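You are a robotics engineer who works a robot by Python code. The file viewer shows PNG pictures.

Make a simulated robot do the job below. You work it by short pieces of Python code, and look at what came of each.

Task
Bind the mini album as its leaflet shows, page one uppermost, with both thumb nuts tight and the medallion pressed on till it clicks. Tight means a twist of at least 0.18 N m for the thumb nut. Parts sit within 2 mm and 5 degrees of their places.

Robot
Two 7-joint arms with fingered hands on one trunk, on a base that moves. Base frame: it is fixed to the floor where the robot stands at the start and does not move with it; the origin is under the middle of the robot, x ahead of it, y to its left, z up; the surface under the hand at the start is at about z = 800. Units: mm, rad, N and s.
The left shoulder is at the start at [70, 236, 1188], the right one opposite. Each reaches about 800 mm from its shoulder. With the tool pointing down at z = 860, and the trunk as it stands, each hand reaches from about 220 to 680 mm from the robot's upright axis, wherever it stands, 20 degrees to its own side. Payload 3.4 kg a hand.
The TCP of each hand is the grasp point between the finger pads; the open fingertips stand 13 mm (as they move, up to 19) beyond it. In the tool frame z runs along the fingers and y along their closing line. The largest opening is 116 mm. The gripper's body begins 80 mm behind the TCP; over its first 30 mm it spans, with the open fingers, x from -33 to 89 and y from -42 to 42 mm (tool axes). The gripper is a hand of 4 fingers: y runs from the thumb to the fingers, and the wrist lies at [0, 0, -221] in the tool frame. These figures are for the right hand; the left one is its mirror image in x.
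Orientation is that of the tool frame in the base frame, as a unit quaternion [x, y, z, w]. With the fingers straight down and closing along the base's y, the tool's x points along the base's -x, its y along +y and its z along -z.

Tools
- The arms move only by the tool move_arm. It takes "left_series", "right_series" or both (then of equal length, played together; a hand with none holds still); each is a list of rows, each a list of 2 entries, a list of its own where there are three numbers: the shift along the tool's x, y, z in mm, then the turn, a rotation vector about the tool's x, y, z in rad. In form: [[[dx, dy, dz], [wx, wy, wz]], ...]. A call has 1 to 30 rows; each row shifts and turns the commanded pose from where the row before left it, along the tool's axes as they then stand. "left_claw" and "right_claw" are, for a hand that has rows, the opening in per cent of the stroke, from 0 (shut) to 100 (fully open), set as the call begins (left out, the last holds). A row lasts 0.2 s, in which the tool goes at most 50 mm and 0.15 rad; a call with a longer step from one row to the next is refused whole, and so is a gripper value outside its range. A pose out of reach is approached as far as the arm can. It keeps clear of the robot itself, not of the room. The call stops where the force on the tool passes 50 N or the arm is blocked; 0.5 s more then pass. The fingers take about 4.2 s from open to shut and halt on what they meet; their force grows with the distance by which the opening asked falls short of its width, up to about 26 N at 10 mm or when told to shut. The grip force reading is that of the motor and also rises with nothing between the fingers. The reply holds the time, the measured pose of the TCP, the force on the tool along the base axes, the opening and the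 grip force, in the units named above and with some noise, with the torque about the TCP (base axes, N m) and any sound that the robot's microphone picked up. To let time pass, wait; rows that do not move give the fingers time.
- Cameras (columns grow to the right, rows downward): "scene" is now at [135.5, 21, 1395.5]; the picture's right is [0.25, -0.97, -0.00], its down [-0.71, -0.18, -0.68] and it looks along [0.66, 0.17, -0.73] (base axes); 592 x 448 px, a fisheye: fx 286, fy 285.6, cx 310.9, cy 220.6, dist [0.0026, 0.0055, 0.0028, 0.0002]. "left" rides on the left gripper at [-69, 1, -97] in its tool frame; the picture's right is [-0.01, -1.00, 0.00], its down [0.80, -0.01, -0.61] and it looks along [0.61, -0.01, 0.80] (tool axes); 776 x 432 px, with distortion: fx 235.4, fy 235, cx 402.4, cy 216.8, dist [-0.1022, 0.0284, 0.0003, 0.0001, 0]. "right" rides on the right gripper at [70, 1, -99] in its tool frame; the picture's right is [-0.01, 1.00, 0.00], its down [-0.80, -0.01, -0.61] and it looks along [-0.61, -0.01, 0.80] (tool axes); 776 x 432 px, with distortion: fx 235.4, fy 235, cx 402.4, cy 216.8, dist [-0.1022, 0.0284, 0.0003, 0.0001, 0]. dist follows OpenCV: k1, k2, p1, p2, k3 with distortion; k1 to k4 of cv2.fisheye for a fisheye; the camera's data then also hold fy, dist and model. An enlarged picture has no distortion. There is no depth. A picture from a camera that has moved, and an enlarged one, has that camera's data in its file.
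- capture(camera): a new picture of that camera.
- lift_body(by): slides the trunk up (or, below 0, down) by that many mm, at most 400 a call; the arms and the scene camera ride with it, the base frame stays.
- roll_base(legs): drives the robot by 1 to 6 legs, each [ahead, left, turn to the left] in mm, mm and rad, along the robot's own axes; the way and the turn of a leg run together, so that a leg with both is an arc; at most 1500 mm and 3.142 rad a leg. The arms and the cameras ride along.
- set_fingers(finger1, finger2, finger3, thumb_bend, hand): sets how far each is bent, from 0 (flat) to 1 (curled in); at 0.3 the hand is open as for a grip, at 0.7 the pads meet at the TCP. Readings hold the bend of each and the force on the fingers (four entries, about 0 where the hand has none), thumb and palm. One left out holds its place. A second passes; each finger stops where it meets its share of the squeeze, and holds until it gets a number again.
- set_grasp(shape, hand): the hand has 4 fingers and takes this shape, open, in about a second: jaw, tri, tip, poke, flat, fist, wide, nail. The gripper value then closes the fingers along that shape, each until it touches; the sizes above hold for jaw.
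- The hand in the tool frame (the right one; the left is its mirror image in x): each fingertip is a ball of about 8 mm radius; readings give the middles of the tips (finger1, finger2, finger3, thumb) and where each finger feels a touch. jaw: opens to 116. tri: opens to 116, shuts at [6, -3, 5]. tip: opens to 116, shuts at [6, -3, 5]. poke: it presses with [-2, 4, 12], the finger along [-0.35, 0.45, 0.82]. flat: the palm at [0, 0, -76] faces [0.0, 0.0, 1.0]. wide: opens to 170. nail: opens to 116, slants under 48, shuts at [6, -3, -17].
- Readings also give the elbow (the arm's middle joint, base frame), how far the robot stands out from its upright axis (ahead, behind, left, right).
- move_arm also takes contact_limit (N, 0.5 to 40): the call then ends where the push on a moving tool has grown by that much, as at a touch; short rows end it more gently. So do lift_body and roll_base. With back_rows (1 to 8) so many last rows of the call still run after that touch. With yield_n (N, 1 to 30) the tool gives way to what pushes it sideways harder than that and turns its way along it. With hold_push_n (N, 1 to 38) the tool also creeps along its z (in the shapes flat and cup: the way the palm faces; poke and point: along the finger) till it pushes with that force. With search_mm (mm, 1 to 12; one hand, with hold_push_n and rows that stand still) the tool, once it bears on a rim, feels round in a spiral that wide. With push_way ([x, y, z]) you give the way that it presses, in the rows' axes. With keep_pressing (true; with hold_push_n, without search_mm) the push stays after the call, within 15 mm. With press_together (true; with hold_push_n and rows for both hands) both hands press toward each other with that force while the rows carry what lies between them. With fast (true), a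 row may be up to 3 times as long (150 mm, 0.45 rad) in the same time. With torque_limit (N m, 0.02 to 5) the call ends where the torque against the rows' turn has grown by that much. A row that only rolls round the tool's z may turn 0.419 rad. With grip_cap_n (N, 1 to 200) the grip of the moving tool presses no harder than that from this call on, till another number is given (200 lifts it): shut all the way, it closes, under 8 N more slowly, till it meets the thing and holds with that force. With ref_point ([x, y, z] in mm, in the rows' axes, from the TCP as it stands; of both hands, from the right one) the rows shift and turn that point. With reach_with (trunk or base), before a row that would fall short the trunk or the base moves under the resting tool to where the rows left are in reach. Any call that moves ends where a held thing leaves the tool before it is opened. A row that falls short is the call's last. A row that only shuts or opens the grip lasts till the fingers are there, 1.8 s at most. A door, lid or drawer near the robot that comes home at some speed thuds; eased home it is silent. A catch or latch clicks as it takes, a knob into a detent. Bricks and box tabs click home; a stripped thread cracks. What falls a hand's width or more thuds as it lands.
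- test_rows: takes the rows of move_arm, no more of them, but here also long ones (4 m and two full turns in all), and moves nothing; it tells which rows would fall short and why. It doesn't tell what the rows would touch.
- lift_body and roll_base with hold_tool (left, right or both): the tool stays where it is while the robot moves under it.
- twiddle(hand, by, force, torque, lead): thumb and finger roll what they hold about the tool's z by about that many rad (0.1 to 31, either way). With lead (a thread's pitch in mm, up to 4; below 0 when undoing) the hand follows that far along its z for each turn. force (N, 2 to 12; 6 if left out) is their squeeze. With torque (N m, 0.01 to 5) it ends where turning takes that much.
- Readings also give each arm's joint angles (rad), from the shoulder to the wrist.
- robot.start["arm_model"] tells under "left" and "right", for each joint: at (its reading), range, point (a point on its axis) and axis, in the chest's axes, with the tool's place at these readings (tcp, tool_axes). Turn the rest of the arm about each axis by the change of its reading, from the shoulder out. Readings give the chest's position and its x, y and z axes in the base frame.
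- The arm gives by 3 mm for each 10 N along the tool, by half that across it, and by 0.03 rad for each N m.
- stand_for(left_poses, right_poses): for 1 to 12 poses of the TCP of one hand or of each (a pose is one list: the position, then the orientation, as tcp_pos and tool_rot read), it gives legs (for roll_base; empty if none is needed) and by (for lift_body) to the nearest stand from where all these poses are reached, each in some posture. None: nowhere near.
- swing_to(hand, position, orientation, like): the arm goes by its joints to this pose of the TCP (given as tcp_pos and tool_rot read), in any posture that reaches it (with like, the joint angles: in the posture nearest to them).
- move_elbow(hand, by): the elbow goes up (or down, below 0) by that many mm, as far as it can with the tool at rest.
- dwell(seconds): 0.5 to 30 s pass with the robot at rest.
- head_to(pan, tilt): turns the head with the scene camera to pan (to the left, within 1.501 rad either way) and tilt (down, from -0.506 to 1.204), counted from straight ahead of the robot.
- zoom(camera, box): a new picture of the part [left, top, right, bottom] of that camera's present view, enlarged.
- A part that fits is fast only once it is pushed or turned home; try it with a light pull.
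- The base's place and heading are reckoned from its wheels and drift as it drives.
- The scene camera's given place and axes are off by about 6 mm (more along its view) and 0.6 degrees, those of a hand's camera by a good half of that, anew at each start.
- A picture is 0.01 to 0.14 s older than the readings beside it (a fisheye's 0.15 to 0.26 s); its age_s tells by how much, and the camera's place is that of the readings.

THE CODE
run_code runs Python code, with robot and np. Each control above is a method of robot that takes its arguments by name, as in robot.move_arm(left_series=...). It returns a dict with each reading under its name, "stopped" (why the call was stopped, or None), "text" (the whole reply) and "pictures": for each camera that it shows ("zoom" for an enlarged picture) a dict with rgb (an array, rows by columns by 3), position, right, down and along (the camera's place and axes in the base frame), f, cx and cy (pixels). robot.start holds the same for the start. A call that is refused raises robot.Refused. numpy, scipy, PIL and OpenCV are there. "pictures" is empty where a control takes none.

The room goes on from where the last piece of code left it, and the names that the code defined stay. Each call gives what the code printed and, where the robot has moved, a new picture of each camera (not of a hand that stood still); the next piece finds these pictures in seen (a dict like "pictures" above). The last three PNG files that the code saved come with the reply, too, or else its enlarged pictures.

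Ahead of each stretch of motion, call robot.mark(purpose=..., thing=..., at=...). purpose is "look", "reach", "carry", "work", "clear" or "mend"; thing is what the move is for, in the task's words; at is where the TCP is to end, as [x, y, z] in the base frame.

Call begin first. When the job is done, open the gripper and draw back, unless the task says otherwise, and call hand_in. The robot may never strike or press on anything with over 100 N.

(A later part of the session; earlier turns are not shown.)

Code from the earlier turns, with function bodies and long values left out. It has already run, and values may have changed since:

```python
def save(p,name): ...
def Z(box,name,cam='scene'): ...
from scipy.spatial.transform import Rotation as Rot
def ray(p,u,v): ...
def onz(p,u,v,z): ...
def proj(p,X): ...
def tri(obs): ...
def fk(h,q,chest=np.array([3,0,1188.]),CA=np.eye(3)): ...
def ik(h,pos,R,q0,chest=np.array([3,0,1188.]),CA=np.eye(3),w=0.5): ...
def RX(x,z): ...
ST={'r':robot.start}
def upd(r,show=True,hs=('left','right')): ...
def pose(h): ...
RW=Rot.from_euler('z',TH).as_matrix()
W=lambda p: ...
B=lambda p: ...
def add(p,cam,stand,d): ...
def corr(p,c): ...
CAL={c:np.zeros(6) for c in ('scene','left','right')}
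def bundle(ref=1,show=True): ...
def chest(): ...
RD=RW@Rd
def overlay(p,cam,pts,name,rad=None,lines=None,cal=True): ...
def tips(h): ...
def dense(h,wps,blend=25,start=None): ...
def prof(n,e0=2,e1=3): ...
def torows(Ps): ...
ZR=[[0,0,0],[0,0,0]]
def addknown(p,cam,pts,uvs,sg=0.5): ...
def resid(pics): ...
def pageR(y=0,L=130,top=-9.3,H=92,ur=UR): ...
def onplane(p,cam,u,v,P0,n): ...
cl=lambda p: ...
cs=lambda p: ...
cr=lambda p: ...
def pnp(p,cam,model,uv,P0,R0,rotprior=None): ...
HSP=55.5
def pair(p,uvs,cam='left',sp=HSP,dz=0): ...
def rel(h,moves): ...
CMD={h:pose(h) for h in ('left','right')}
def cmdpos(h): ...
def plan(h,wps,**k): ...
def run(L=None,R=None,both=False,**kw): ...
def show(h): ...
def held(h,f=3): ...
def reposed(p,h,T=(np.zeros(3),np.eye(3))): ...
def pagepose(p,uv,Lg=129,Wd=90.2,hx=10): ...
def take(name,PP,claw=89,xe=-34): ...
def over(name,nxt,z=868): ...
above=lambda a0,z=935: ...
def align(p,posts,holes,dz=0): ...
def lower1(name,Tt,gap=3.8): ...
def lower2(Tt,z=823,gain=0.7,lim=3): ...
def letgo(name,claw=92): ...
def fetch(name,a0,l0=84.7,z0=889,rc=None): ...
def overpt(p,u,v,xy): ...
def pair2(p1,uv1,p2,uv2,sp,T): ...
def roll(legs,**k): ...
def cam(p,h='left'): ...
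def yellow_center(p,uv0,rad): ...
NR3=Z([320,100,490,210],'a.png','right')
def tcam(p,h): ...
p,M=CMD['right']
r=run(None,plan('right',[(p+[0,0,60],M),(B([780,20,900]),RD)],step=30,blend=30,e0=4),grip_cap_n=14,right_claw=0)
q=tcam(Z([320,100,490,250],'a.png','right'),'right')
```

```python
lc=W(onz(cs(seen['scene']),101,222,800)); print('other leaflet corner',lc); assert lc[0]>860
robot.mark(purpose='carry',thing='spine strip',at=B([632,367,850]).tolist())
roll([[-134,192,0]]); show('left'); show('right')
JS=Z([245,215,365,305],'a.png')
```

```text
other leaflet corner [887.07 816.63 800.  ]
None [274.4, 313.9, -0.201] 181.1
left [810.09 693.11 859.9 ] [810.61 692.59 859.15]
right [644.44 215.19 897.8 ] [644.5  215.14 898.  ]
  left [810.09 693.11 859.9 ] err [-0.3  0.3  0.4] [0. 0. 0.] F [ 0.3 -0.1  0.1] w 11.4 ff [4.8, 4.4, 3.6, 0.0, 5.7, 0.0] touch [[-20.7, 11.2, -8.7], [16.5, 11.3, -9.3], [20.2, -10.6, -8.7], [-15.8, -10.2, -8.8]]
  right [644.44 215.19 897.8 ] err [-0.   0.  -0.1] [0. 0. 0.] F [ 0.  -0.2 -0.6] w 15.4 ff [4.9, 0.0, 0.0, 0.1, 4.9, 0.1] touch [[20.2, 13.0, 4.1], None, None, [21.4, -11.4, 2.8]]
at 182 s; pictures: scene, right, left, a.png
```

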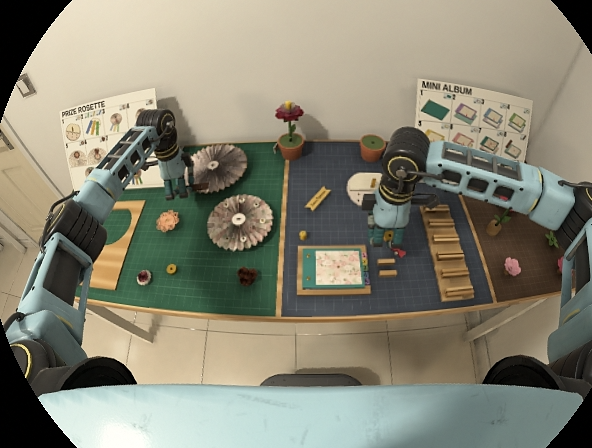

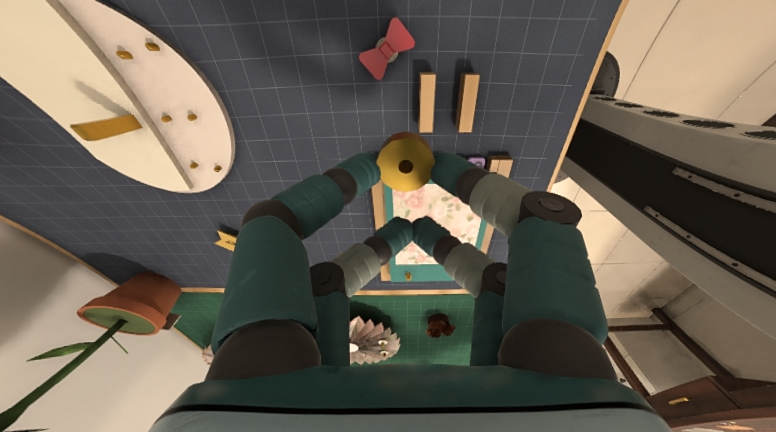

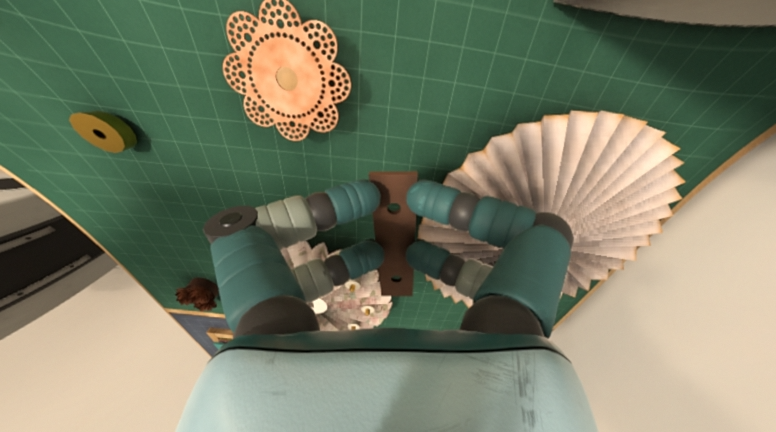

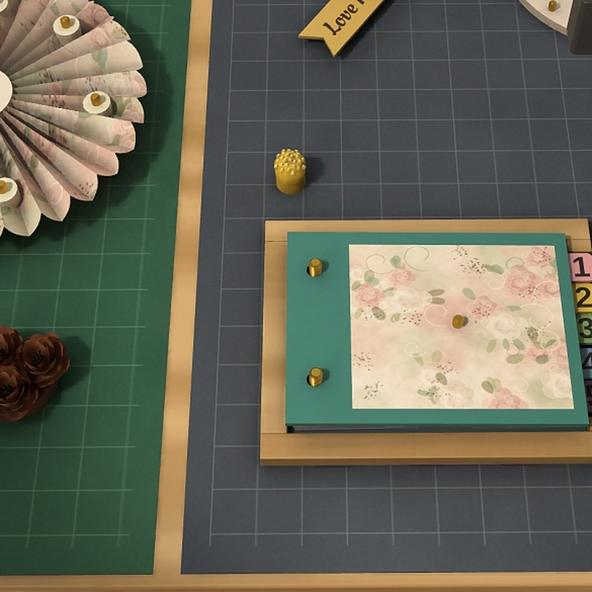

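```python
PF,PN=onz(cs(JS),316,262,826),onz(cs(JS),316.5,372,826); print(W(PF),W(PN),'stud',W(onz(cs(JS),459,319,824)))
MS=Z([130,250,185,295],'b.png')
Rt=Rot.from_euler('z',-90,degrees=True).as_matrix()@RD
T=(PF+PN)/2-21*Rt[:,0]; T[2]=840
rows=plan('left',[(T+[0,0,35],Rt),(T,Rt)],step=35,blend=30,e0=3)+[ZR]
t=robot.test_rows(left_series=rows)['text']; print(t); assert t.startswith('every')
robot.mark(purpose='carry',thing='spine strip',at=[T[0],T[1],810])
r=run(rows,None)
SL=Z([310,130,480,310],'a.png','left'); JS2=Z([275,230,345,300],'c.png')
```

```text
[640.49 365.43 826.  ] [584.59 365.24 826.  ] stud [611.28 299.43 824.  ]
every row is in reach
left fingertips at the last pose, as now bent (base frame): [[715.0, 241.0, 857.0], [678.0, 249.0, 857.0], [672.0, 221.0, 857.0], [710.0, 215.0, 858.0]]
t 186.9 stopped: None {}
  left [634.22 364.25 841.5 ] err [ 0.7 -1.1  1.5] [-0.  -0.   0.2] F [ 0.8  0.4 -0.6] w 11.4 ff [4.9, 4.4, 3.3, 0.0, 5.5, 0.0] touch [[-21.7, 11.6, -9.0], [15.9, 11.4, -9.8], [20.6, -11.6, -8.7], [-15.7, -10.4, -9.9]]
at 187 s; pictures: scene, left, b.png, a.png, c.png
```

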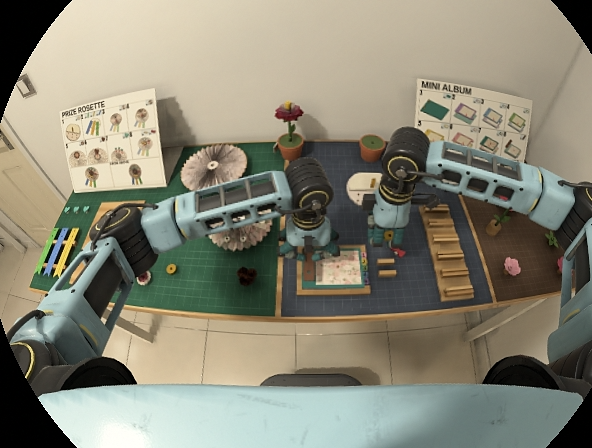

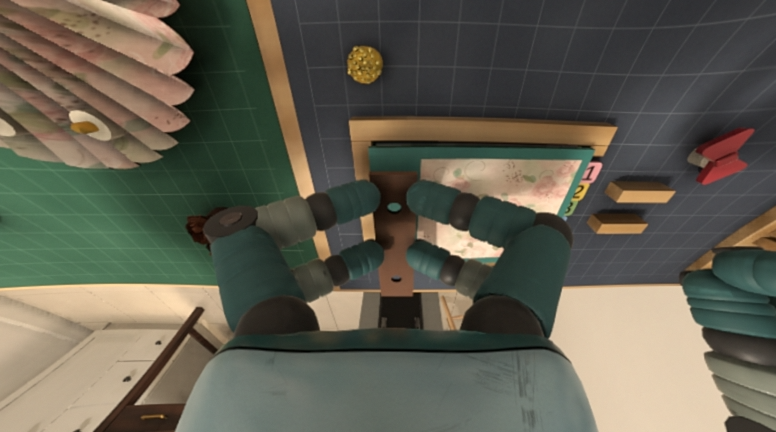

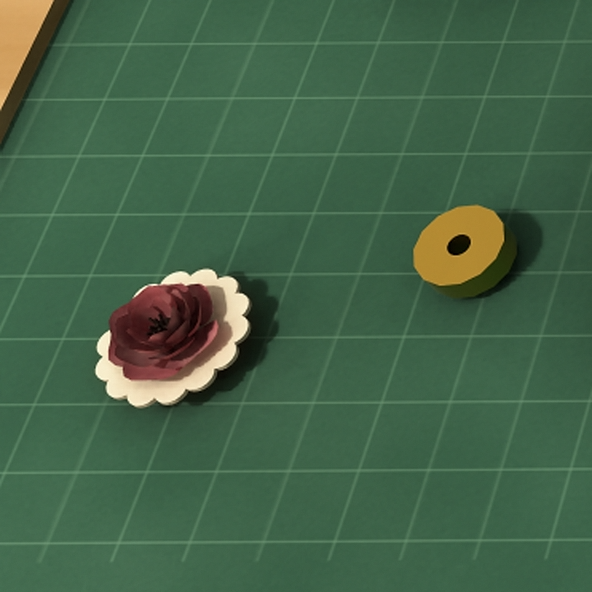

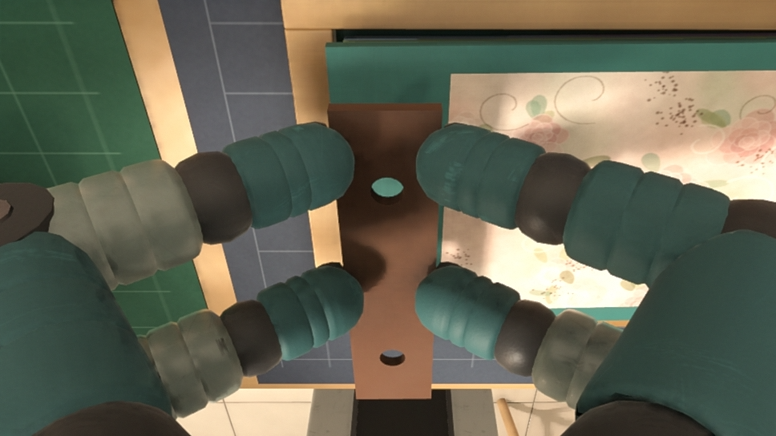

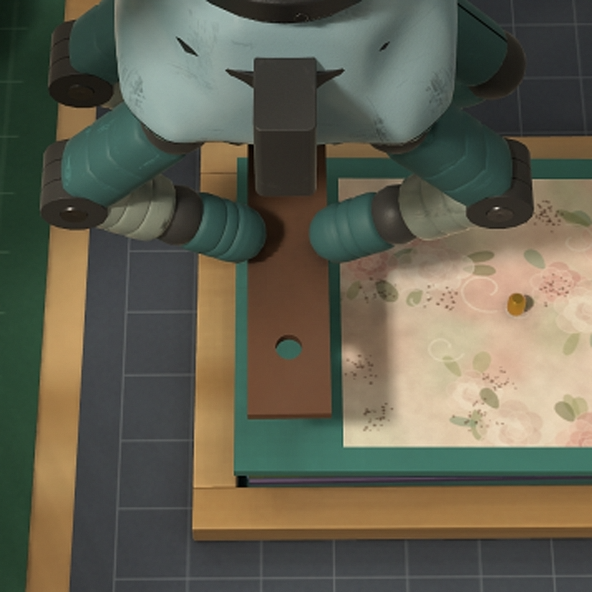

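```python
SL2=Z([335,100,635,300],'a.png','left'); SR=Z([360,240,480,340],'b.png','right')
```

```text
at 187 s; pictures: a.png, b.png
```

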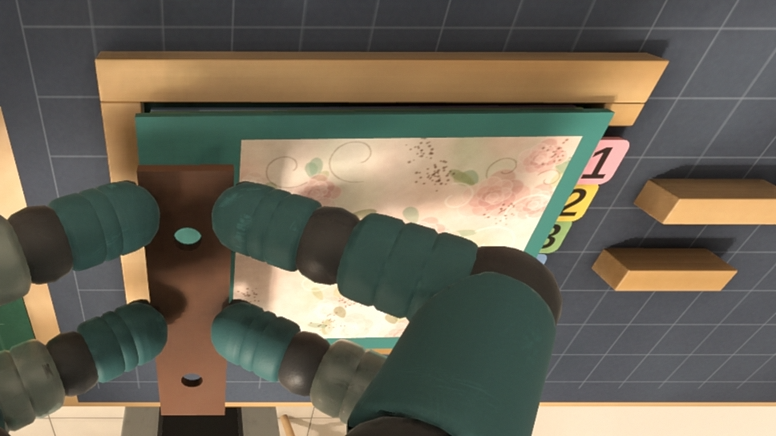

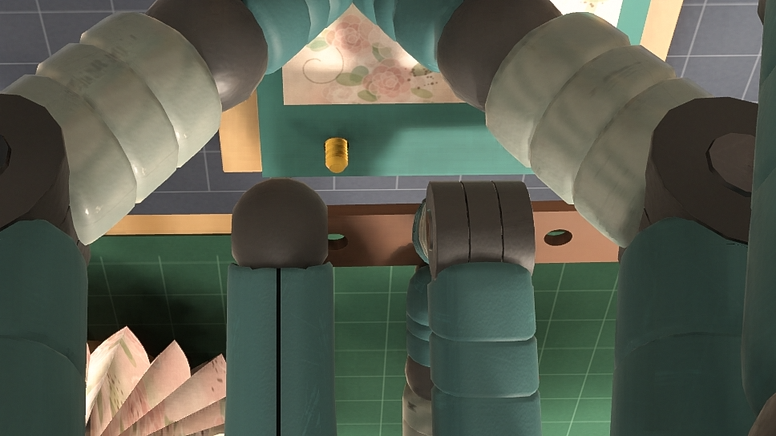

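```python
def jigposts(p,FL,FR):
    q=reposed(p,'left',(CMD['left'][0],pose('left')[1])); A,C=pair(q,[FL,FR],sp=159.6); u=(C-A)/np.linalg.norm(C-A); v=np.cross([0,0,1],u)
    F=A+24.8*u-33.0*v+[0,0,18]; print('rail',W(A),W(C)); return F,F-HSP*v
F,N=jigposts(SL2,(95,60),(668.5,61.5)); print('posts',W(F),W(N))
zs=CMD['left'][0][2]+10.8
H1,H2=onz(cam(SL),387,190.5,zs),onz(cam(SL),392.5,358,zs); print('holes',W(H1),W(H2),np.linalg.norm(H1-H2),'width',np.linalg.norm(onz(cam(SL),328,109,zs)-onz(cam(SL),442.5,109,zs)),np.linalg.norm(onz(cam(SL),357,399,zs)-onz(cam(SL),431,399,zs)))
pf=onz(cam(SR,'right'),336.5,168,826); o,d=ray(cam(SR,'right'),334,241); ll=B([0,1,0]); hf=o+d*((pf-o)@ll)/(d@ll);o,d=ray(cam(SR,'right'),558,237); hn=o+d*((pf-o)@ll)/(d@ll); print('right cam: post',W(pf),'holes',W(hf),W(hn))
print('scene: near hole',W(onz(cs(JS2),288.5,347.5,zs)),'cover corner',W(onz(cs(JS2),234,471,817.5)),W(onz(cs(JS),286,423,817.5)))
```

```text
rail [672.85 391.73 807.79] [672.89 232.13 807.79]
posts [639.86 366.93 825.79] [584.36 366.91 825.79]
holes [642.62 365.61 850.8 ] [588.47 365.11 850.8 ] 54.1508086060545 width 21.2591240020864 21.085068457967026
right cam: post [640.09 364.51 826.  ] holes [641.25 364.51 848.11] [585.15 364.51 847.58]
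scene: near hole [584.67 364.26 850.8 ] cover corner [563.91 379.5  817.5 ] [564.09 378.95 817.5 ]
at 187 s; pictures: none, as the robot has not moved
```

```python
H1,H2=pair(reposed(SL,'left',(CMD['left'][0],pose('left')[1])),[(387,190.5),(392.5,358)])
ang=lambda A,C: np.arctan2((C-A)[1],(C-A)[0])
Rz=Rot.from_euler('z',ang(N,F)-ang(H2,H1)).as_matrix(); p,M=CMD['left']
Tt=((F+N)/2+Rz@(p-(H1+H2)/2),Rz@M); print(W(Tt[0]-p),np.degrees(ang(N,F)-ang(H2,H1)))
r=run(plan('left',[(Tt[0]+[0,0,4],Tt[1])],step=8)+[ZR],None)
SL=Z([350,190,440,295],'a.png','left'); JS2=Z([285,250,335,300],'c.png'); SR=Z([360,240,480,340],'b.png','right')
```

```text
[ -1.14   1.29 -22.69] -0.5211709803785224
t 188.1 stopped: None {}
  left [632.31 366.61 821.4 ] err [-0.1 -0.   0.1] [-0.1  0.1  0.2] F [ 0.7 -0.8 -0.1] w 11.4 ff [4.2, 4.7, 3.8, 0.0, 4.1, 0.0] touch [[-20.8, 12.0, -9.3], [16.0, 10.8, -8.8], [20.9, -10.5, -9.2], [-15.4, -10.0, -9.5]]
at 188 s; pictures: scene, left, a.png, c.png, b.png
```

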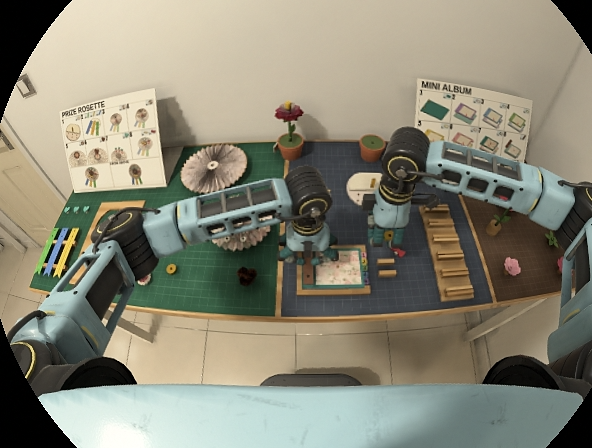

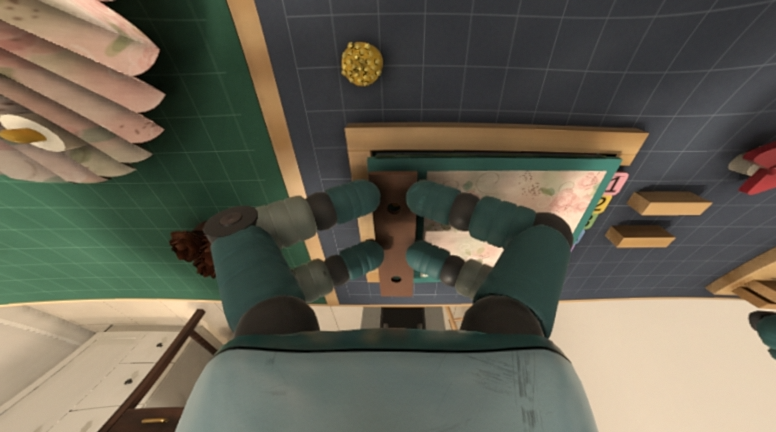

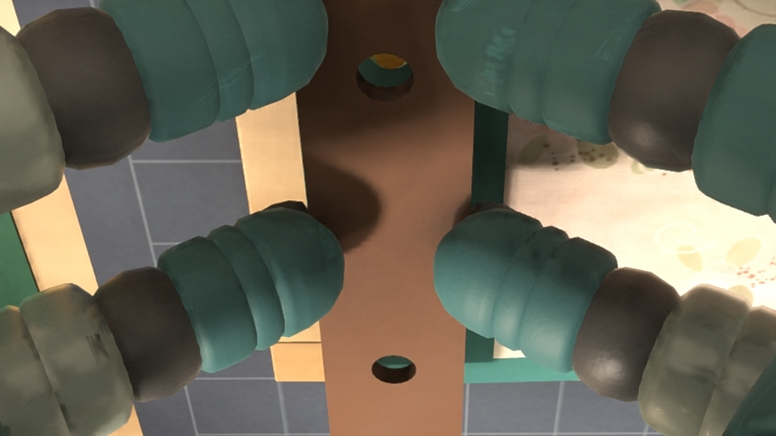

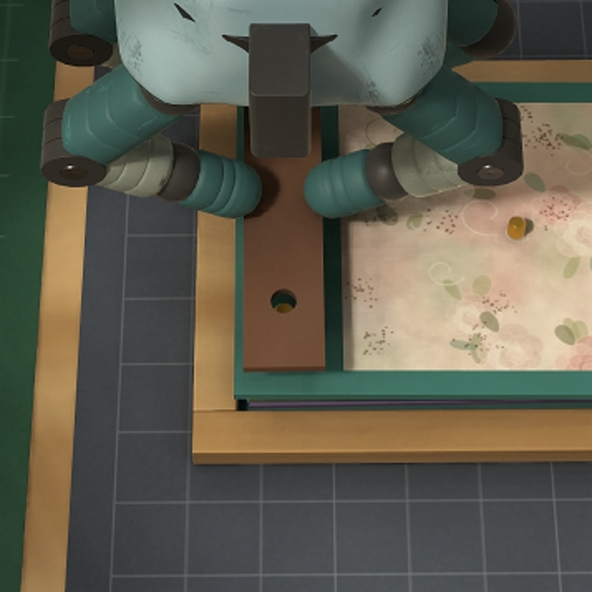

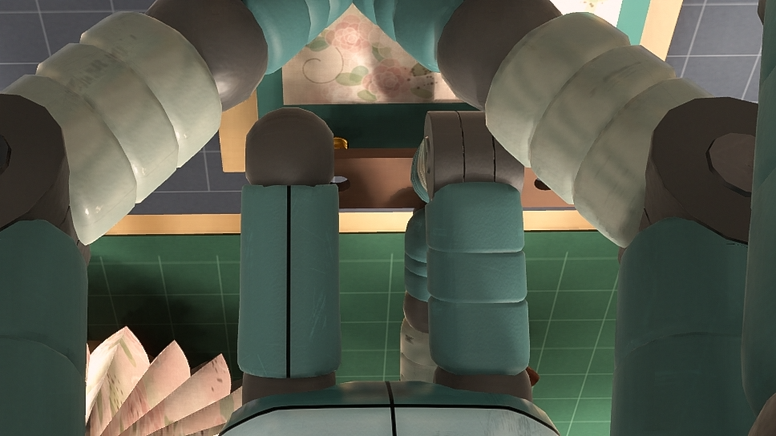

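```python
r=run(rel('left',[[-0.3,-0.3,-1.5]]+[[0,0,-1.8]]*3+[[0,0,-1]]*4),None,contact_limit=3)
SL=Z([350,190,440,295],'a.png','left'); JS2=Z([285,250,335,300],'c.png')
```

```text
t 190.0 stopped: None {}
  left [632.49 365.22 810.9 ] err [ 0.4 -1.1  0.5] [-0.1  0.   0.3] F [0.1 0.2 2.8] w 11.5 ff [5.0, 4.8, 4.1, 0.0, 5.0, 0.0] touch [[-20.2, 12.2, -9.1], [14.9, 11.0, -8.8], [20.9, -10.9, -8.9], [-16.0, -10.0, -9.7]]
at 190 s; pictures: scene, left, a.png, c.png
```

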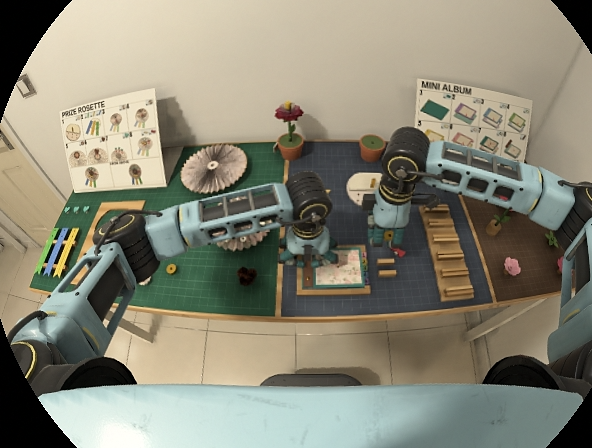

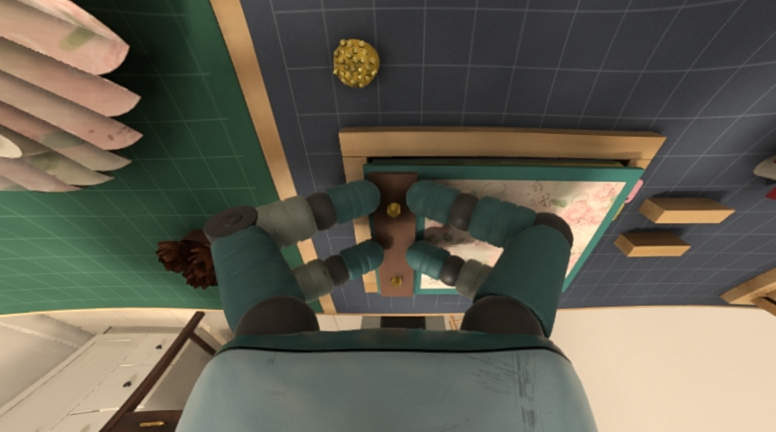

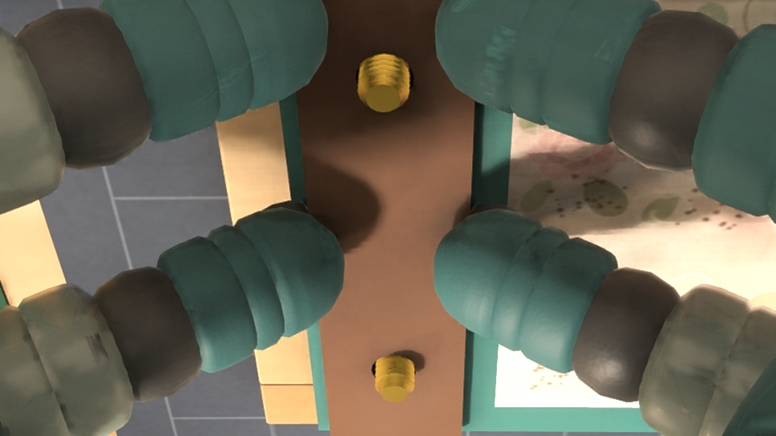

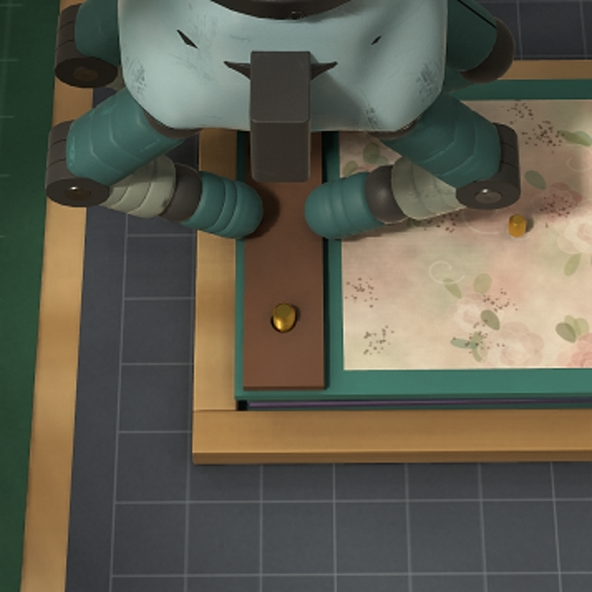

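```python
robot.mark(purpose='clear',thing='spine strip',at=(CMD['left'][0]+[0,0,40]).tolist())
r=run(rel('left',[[0,0,0.8],[0,0,0]]),None,left_claw=24)
n2=onz(cs(MS),459,245,810.5); med=onz(cs(MS),173,338,808); print('nut2',W(n2),'med',W(med))
Rn=Rot.from_euler('z',90,degrees=True).as_matrix()@RD
Rl2=Rot.from_euler('z',0,degrees=True).as_matrix()@RD
p,M=CMD['left']; TL=n2+19.3*Rl2[:,0]; TL[2]=900
TR=N-20.7*Rn[:,0]; TR[2]=886
rowsL=plan('left',[(p+[0,0,45],M),(TL,Rl2)],blend=25,e0=3); rowsR=[ZR]*4+plan('right',[(TR,Rn)],step=38,e0=3)+[ZR]
t=robot.test_rows(right_series=rowsR,left_series=rowsL+[ZR]*(len(rowsR)-len(rowsL)))['text']; print(t)
robot.mark(purpose='carry',thing='thumb nut',at=[TR[0],TR[1],838])
r=run(rowsL,rowsR)
NR=Z([320,40,490,210],'a.png','right'); JS=Z([275,230,345,300],'c.png')
```

```text
t 191.2 stopped: None {}
  left [631.33 365.39 811.1 ] err [-0.8 -0.9 -0.1] [-0.1  0.1  0.3] F [ 0.  -0.7 -0.5] w 28.3 ff [0.0, 0.1, 0.1, 0.0, 0.0, 0.1] touch None
nut2 [604.5  698.22 810.5 ] med [576.95 773.98 808.  ]
every row is in reach
left fingertips at the last pose, as now bent (base frame): [[710.0, 567.0, 916.0], [703.0, 530.0, 917.0], [746.0, 521.0, 916.0], [753.0, 559.0, 917.0]]
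right fingertips at the last pose, as now bent (base frame): [[640.0, 224.0, 881.0], [605.0, 241.0, 883.0], [608.0, 253.0, 883.0], [648.0, 260.0, 882.0]]
t 196.6 stopped: None {}
  left [605.01 678.84 899.2 ] err [ 0.5 -0.1 -0.8] [ 0.3 -0.  -0.1] F [ 0.1 -0.3  0.7] w 28.2 ff [0.0, 0.1, 0.0, 0.0, 0.0, 0.1] touch None
  right [564.62 367.23 884.8 ] err [ 1.   0.3 -1.2] [-0.  -0.2  0.4] F [ 0.9  0.3 -0.5] w 15.8 ff [5.0, 0.0, 0.0, 0.0, 5.0, 0.0] touch [[21.2, 12.1, 4.4], None, None, [21.2, -12.6, 4.4]]
at 197 s; pictures: scene, right, left, a.png, c.png
```

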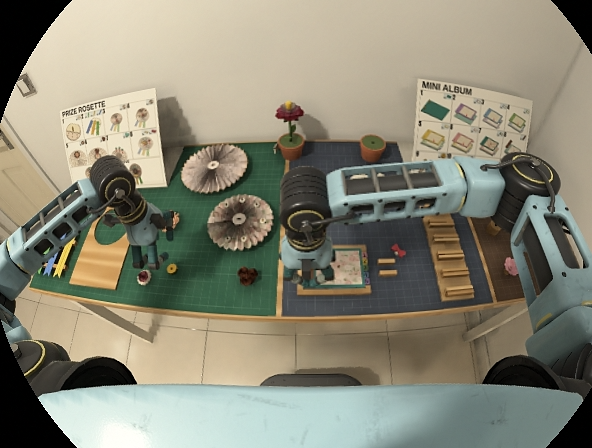

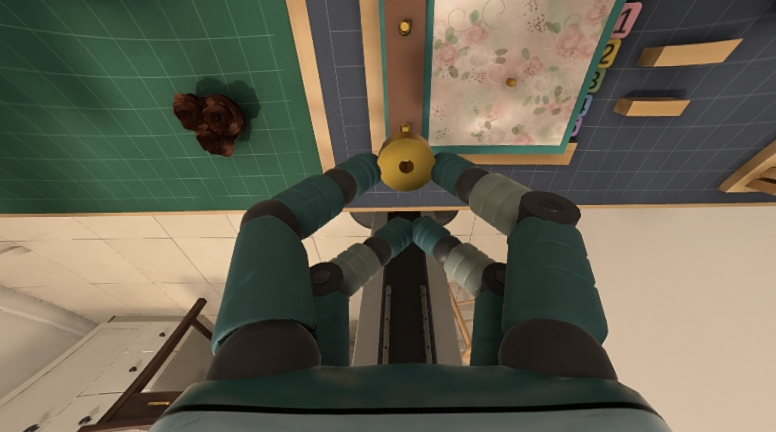

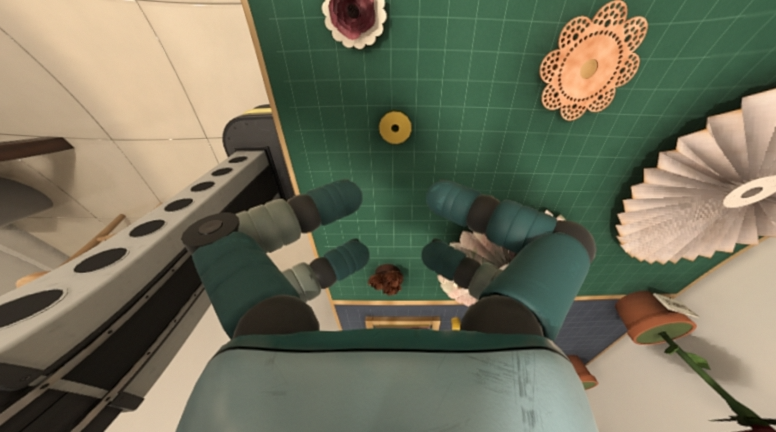

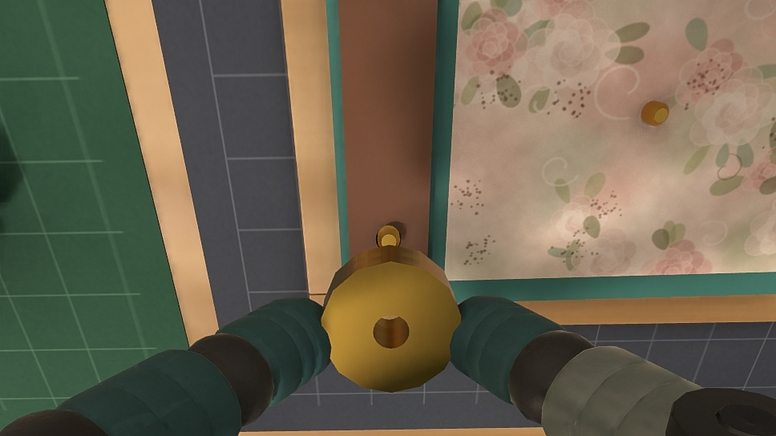

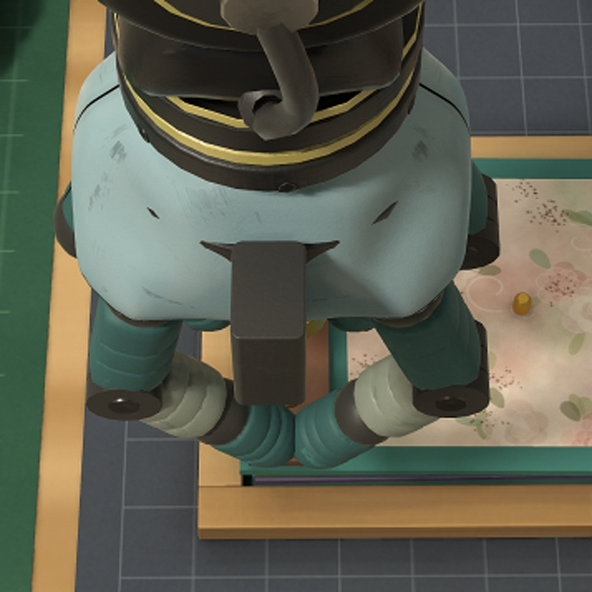

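```python
NP=Z([330,10,540,150],'a.png','right'); NN=Z([365,128,447,196],'b.png','right'); ML=Z([300,0,440,150],'c.png','left')
```

```text
at 197 s; pictures: a.png, b.png, c.png
```

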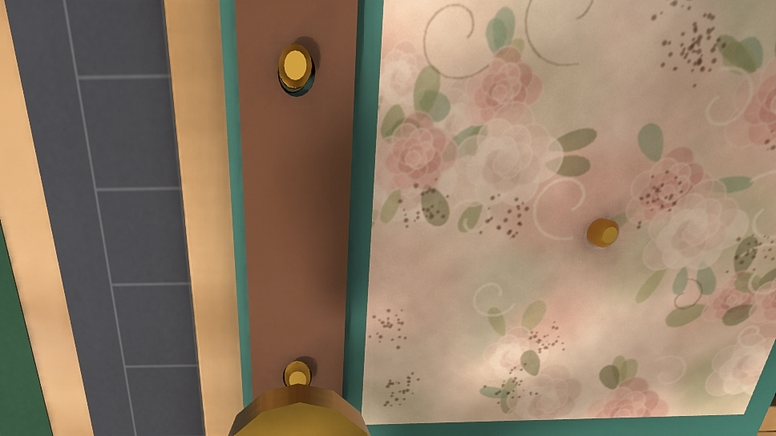

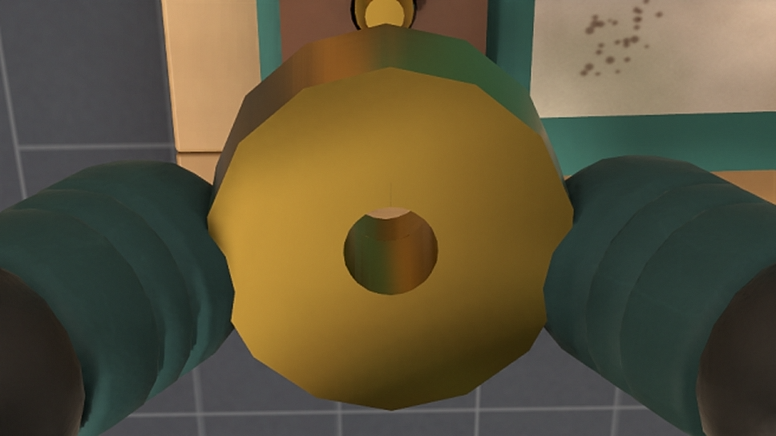

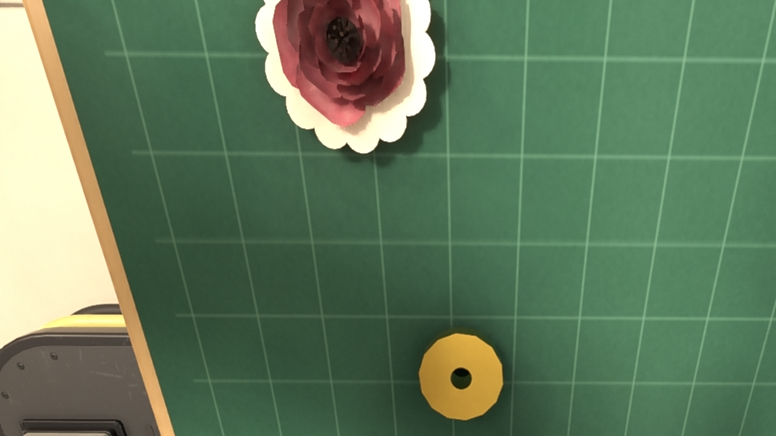

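```python
def nutfit(p,h,top,bot,hole,x0,H=10,Rn_=13):
    q=tcam(p,h); uv=np.array(top+bot+[hole],float)
    c=onz(q,*hole,3); angs=np.array([np.arctan2(*(onz(q,*t,3)-c)[[1,0]]) for t in top]+[np.arctan2(*(onz(q,*t,3+H)-c)[[1,0]]) for t in bot])
    k=np.round((angs-angs[0])/(2*np.pi/14)); A=angs[0]+k*2*np.pi/14
    model=np.r_[np.stack([Rn_*np.cos(A),Rn_*np.sin(A),[0]*len(top)+[H]*len(bot)],1),[[0,0,0]]]
    P0,R0,e=pnp(reposed(p,h),h,model,uv,c,np.eye(3)); print(H,'top',P0,'bottom',P0+H*R0[:,2],'tilt',np.degrees(Rot.from_matrix(R0).as_rotvec()),'rms',np.sqrt(np.mean(e**2)))
    return P0,R0
top=[(391,68),(472,85),(540,140),(574,217),(532,350),(468,393),(391,410),(313,398),(251,357),(208,221),(240,142),(308,87)]; bot=[(387,24),(465,39),(307,41),(530,92),(245,95)]
for H in (9,10): P0,R0=nutfit(NN,'right',top,bot,(390.7,251),20,H)
nutfit(NN,'right',top,[],(390.7,251),20)
# on the mat, for comparison
nutfit(NR3,'right',[(371.5,138.5),(420,148),(459,178),(479,219),(456,301),(419,327),(376,337),(331,329),(295,305),(273,267),(270,222),(287,180),(325,149)],[(371,114),(418,122),(327,123)],(374.5,244),20,9.4)
Fp,Np=pair(reposed(NP,'right',(CMD['right'][0],pose('right')[1])),[(294.7,65),(297.5,379)],cam='right'); print(W(Fp),W(Np),W(onz(cam(NP,'right'),297.5,379,826.5)))
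pr,Rr=CMD['right'][0],pose('right')[1]; print('nut bottom',W(pr+Rr@(P0+10*R0[:,2])),np.degrees(Rot.from_matrix(Rn.T@Rr).as_rotvec()))
```

```text
9 top [21.65  0.83  2.88] bottom [21.7   0.76 11.88] tilt [ 0.47  0.29 -0.12] rms 2.119526206331983
10 top [21.37  0.84  3.42] bottom [21.19  0.78 13.42] tilt [ 0.37 -1.   -0.13] rms 2.2505634783337207
10 top [21.5   0.84  3.19] bottom [21.46  0.8  13.19] tilt [ 0.27 -0.23 -0.16] rms 2.322960085899633
9.4 top [21.31 -1.31 11.31] bottom [21.29 -1.35 20.71] tilt [ 0.2  -0.15  0.63] rms 0.8707285351480968
[639.21 365.63 824.81] [583.71 365.44 824.81] [584.23 365.46 826.5 ]
nut bottom [584.79 365.97 872.5 ] [-0.02 -0.23  0.43]
at 197 s; pictures: none, as the robot has not moved
```

```python
NUTR=np.array([21.5,0.8,12.5])
p,M=CMD['right']; T=p+B([-1.0,-0.55,0]); T[2]=841.5
r=run(None,plan('right',[(T,M)],step=14)+[ZR])
NP2=Z([330,10,600,200],'a.png','right')
```

```text
t 198.0 stopped: None {}
  right [562.06 366.3  840.9 ] err [-0.6 -0.1 -0.6] [-0.  -0.2  0.4] F [0.4 0.1 0.6] w 15.8 ff [5.2, 0.1, 0.0, 0.0, 5.0, 0.0] touch [[21.3, 13.3, 3.9], None, None, [20.9, -12.4, 3.9]]
at 198 s; pictures: scene, right, a.png
```

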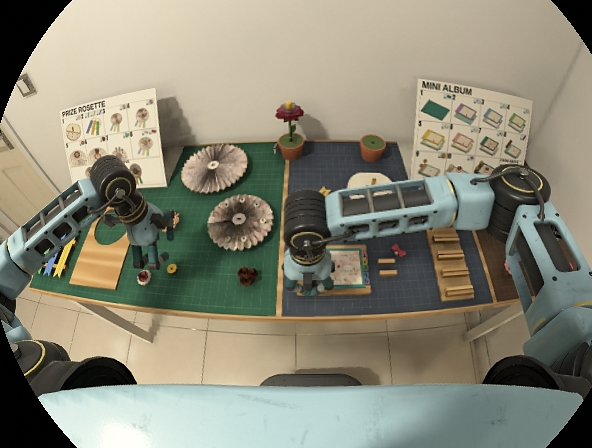

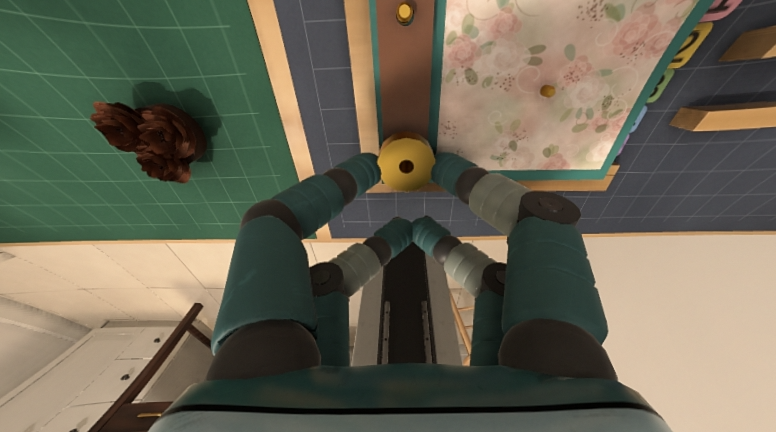

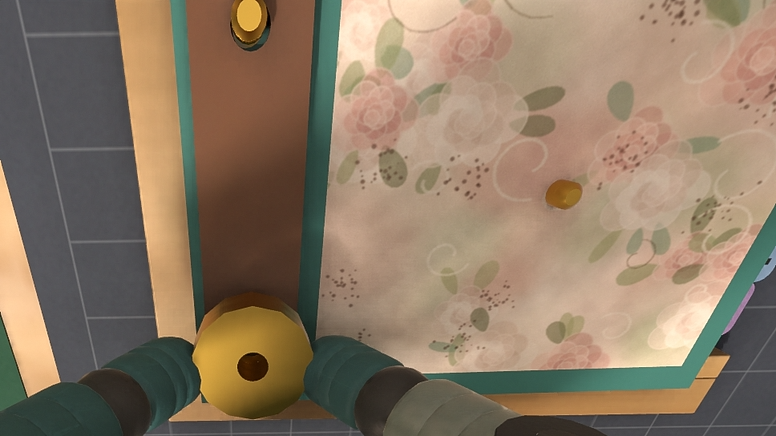

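```python
s0=onz(corr(reposed(NP,'right',(pr,Rr)),CAL['right']),609.5,233.5,824); f0=onz(corr(reposed(NP,'right',(pr,Rr)),CAL['right']),294.7,65,825.5); n0=onz(corr(reposed(NP,'right',(pr,Rr)),CAL['right']),297.5,379,825.5)
f1=onz(cam(NP2,'right'),249.5,14.5,825.5); s1=onz(cam(NP2,'right'),573,194,824); print(W(f0),W(f1),W(s0),W(s1),np.linalg.norm(f0-s0),np.linalg.norm(f1-s1))
Rz=Rot.from_euler('z',ang(f1,s1)-ang(f0,s0)).as_matrix(); n1_=f1+Rz@(n0-f0)
print('post',W(n1_),'nut',W(CMD['right'][0]+pose('right')[1]@NUTR))
```

```text
[639.17 365.64 825.5 ] [640.5  365.46 825.5 ] [611.96 300.74 824.  ] [613.69 301.33 824.  ] 70.39150052293058 69.52656946689942
post [585.25 365.21 825.5 ] nut [584.1  365.4  828.91]
at 198 s; pictures: none, as the robot has not moved
```

```python
r=run(None,rel('right',[[1.0,-0.1,-0.5],[0,0,-1]]+[[0,0,-0.8]]*7),contact_limit=2.5)
NP3=Z([330,0,600,200],'a.png','right'); NN=Z([365,128,447,196],'b.png','right')
```

```text
t 200.3 stopped: stopped in row 9 (right hand): the force on the tool changed by as much as was asked; the commanded pose now lies on the row's line, as far along as the tool got {'stopped in row 9 (right hand)': "the force on the tool changed by as much as was asked; the commanded pose now lies on the row's line, as far along as the tool got"}
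  right [563.45 365.46 836.3 ] err [0. 0. 0.] [0. 0. 0.] F [-1.2  1.3 -0.6] w 15.8 ff [8.8, 0.0, 0.0, 0.0, 8.7, 0.0] touch [[20.9, 12.6, 3.5], None, None, [21.3, -12.0, 4.2]]
at 200 s; pictures: scene, right, a.png, b.png
```

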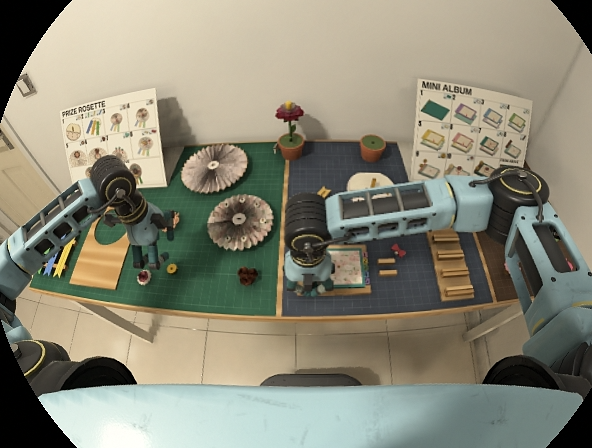

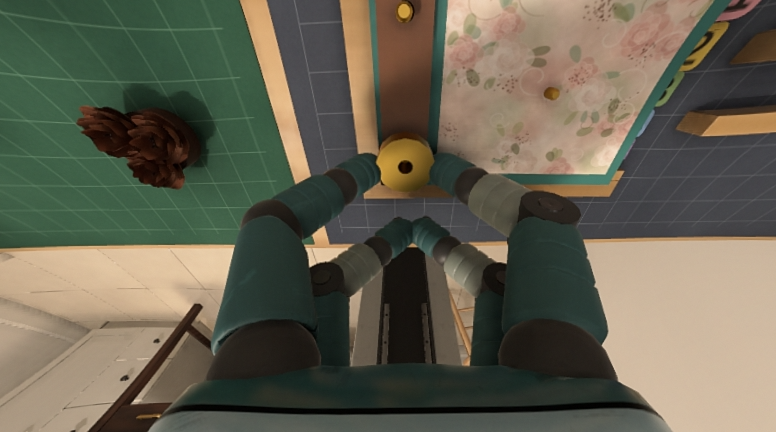

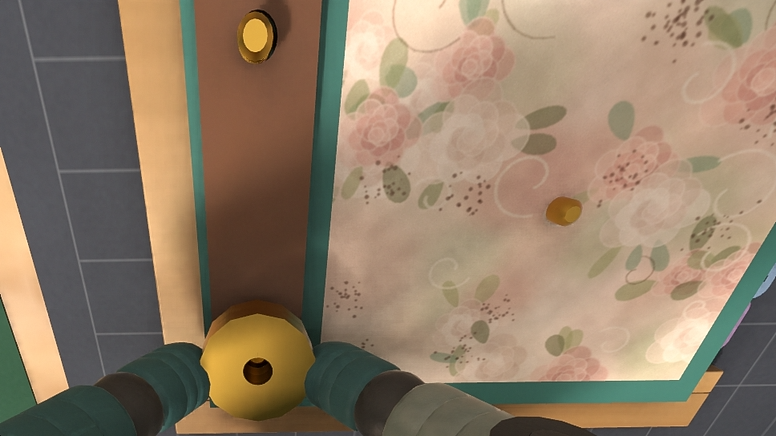

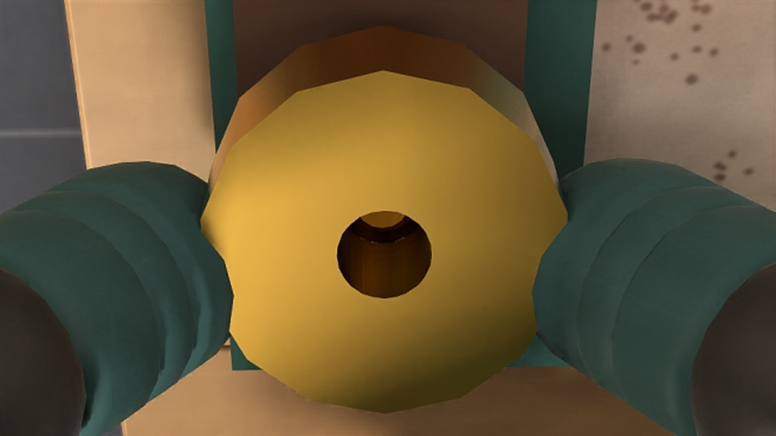

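```python
robot.mark(purpose='work',thing='thumb nut',at=CMD['right'][0].tolist())
print(ST['r']["right joints allow a turn about the tool's z of"])
def axis(h,c): p,M=pose(h); return W(p+M@c)
print(axis('right',np.array([21.3,0.4,12.5])))
try:
    r=run(None,[[[0,0,0],[0,0,a]] for a in [0.08,0.16]+[0.24]*8+[0.16,0.08]],ref_point=[21.3,0.4,5],hold_push_n=2,torque_limit=0.2)
except robot.Refused as e: print('refused',e)
r=ST['r']; print(axis('right',np.array([21.3,0.4,12.5])),r['right_torque'],r['right_fingertips'],r['right_joint angles'])
NN=Z([365,128,447,196],'b.png','right'); JS=Z([285,250,335,300],'c.png')
```

```text
[3.491, -2.967]
[584.7  364.9  823.72]
refused row 2 steps farther than a row can; nothing moved
[584.7  364.9  823.72] [0.03, 0.07, 0.0] [[19.2, 18.4, 4.1], [-19.1, 9.3, 3.1], [-19.8, -2.8, 2.2], [19.1, -17.4, 4.5]] [1.37, 0.314, -1.785, 1.859, -1.836, 1.365, 0.028]
at 200 s; pictures: scene, b.png, c.png
```

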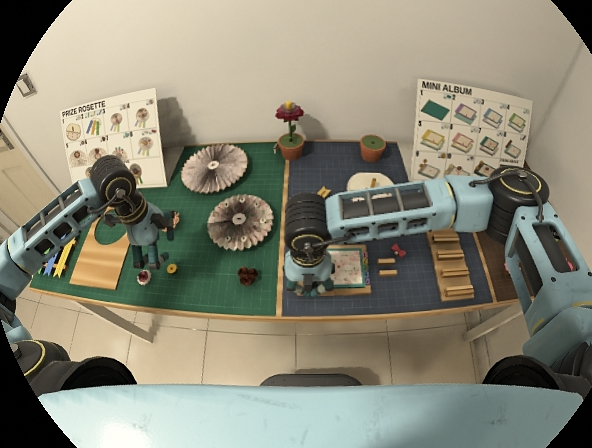

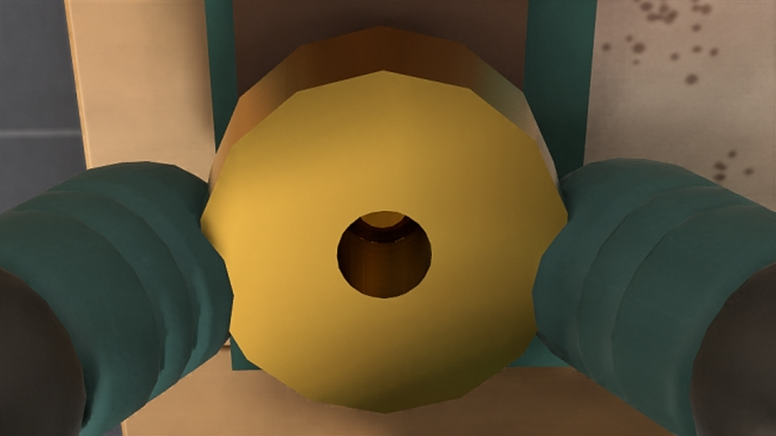

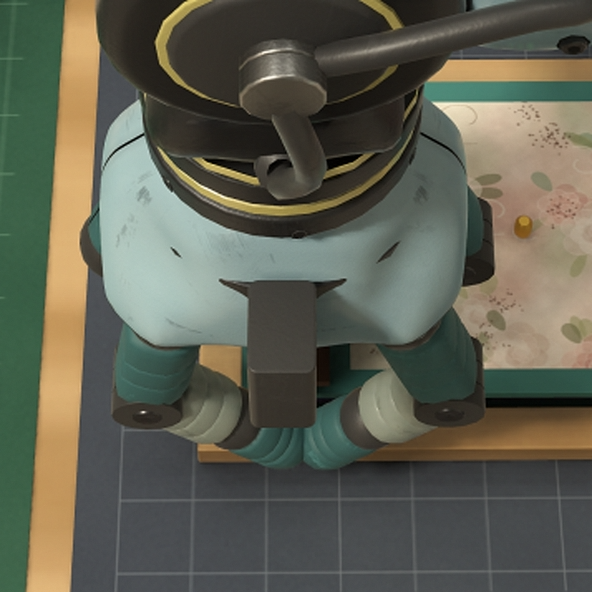

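```python
def turnrows(a,mx=0.148):
    n=1
    while np.diff(prof(n,1,1)).max()*abs(a)>mx: n+=1
    return [[[0,0,0],[0,0,float(x*a)]] for x in np.diff(prof(n,1,1))]
r=run(None,turnrows(2.7),ref_point=[21.3,0.4,5],hold_push_n=2,torque_limit=0.2)
print(axis('right',np.array([21.3,0.4,12.5])),r['right_torque'],r['right_fingertips'],r['right_joint angles'])
NN=Z([365,128,447,196],'b.png','right'); JS=Z([285,250,335,300],'c.png')
```

```text
t 204.9 stopped: None {}
  right [604.33 375.21 834.7 ] err [0. 0. 0.] [0. 0. 0.] F [ 0.3 -0.   1.7] w 15.2 ff [4.9, 0.1, 0.0, 0.0, 5.6, 0.0] touch [[19.6, 11.9, 3.3], None, None, [21.2, -12.4, 4.4]]
[584.87 366.34 822.34] [-0.02, 0.04, 0.01] [[19.2, 18.4, 4.1], [-19.1, 9.3, 3.1], [-19.8, -2.8, 2.2], [18.4, -17.2, 4.8]] [1.138, 0.276, -1.515, 1.681, -1.991, 1.555, 2.524]
at 205 s; pictures: scene, right, b.png, c.png
```

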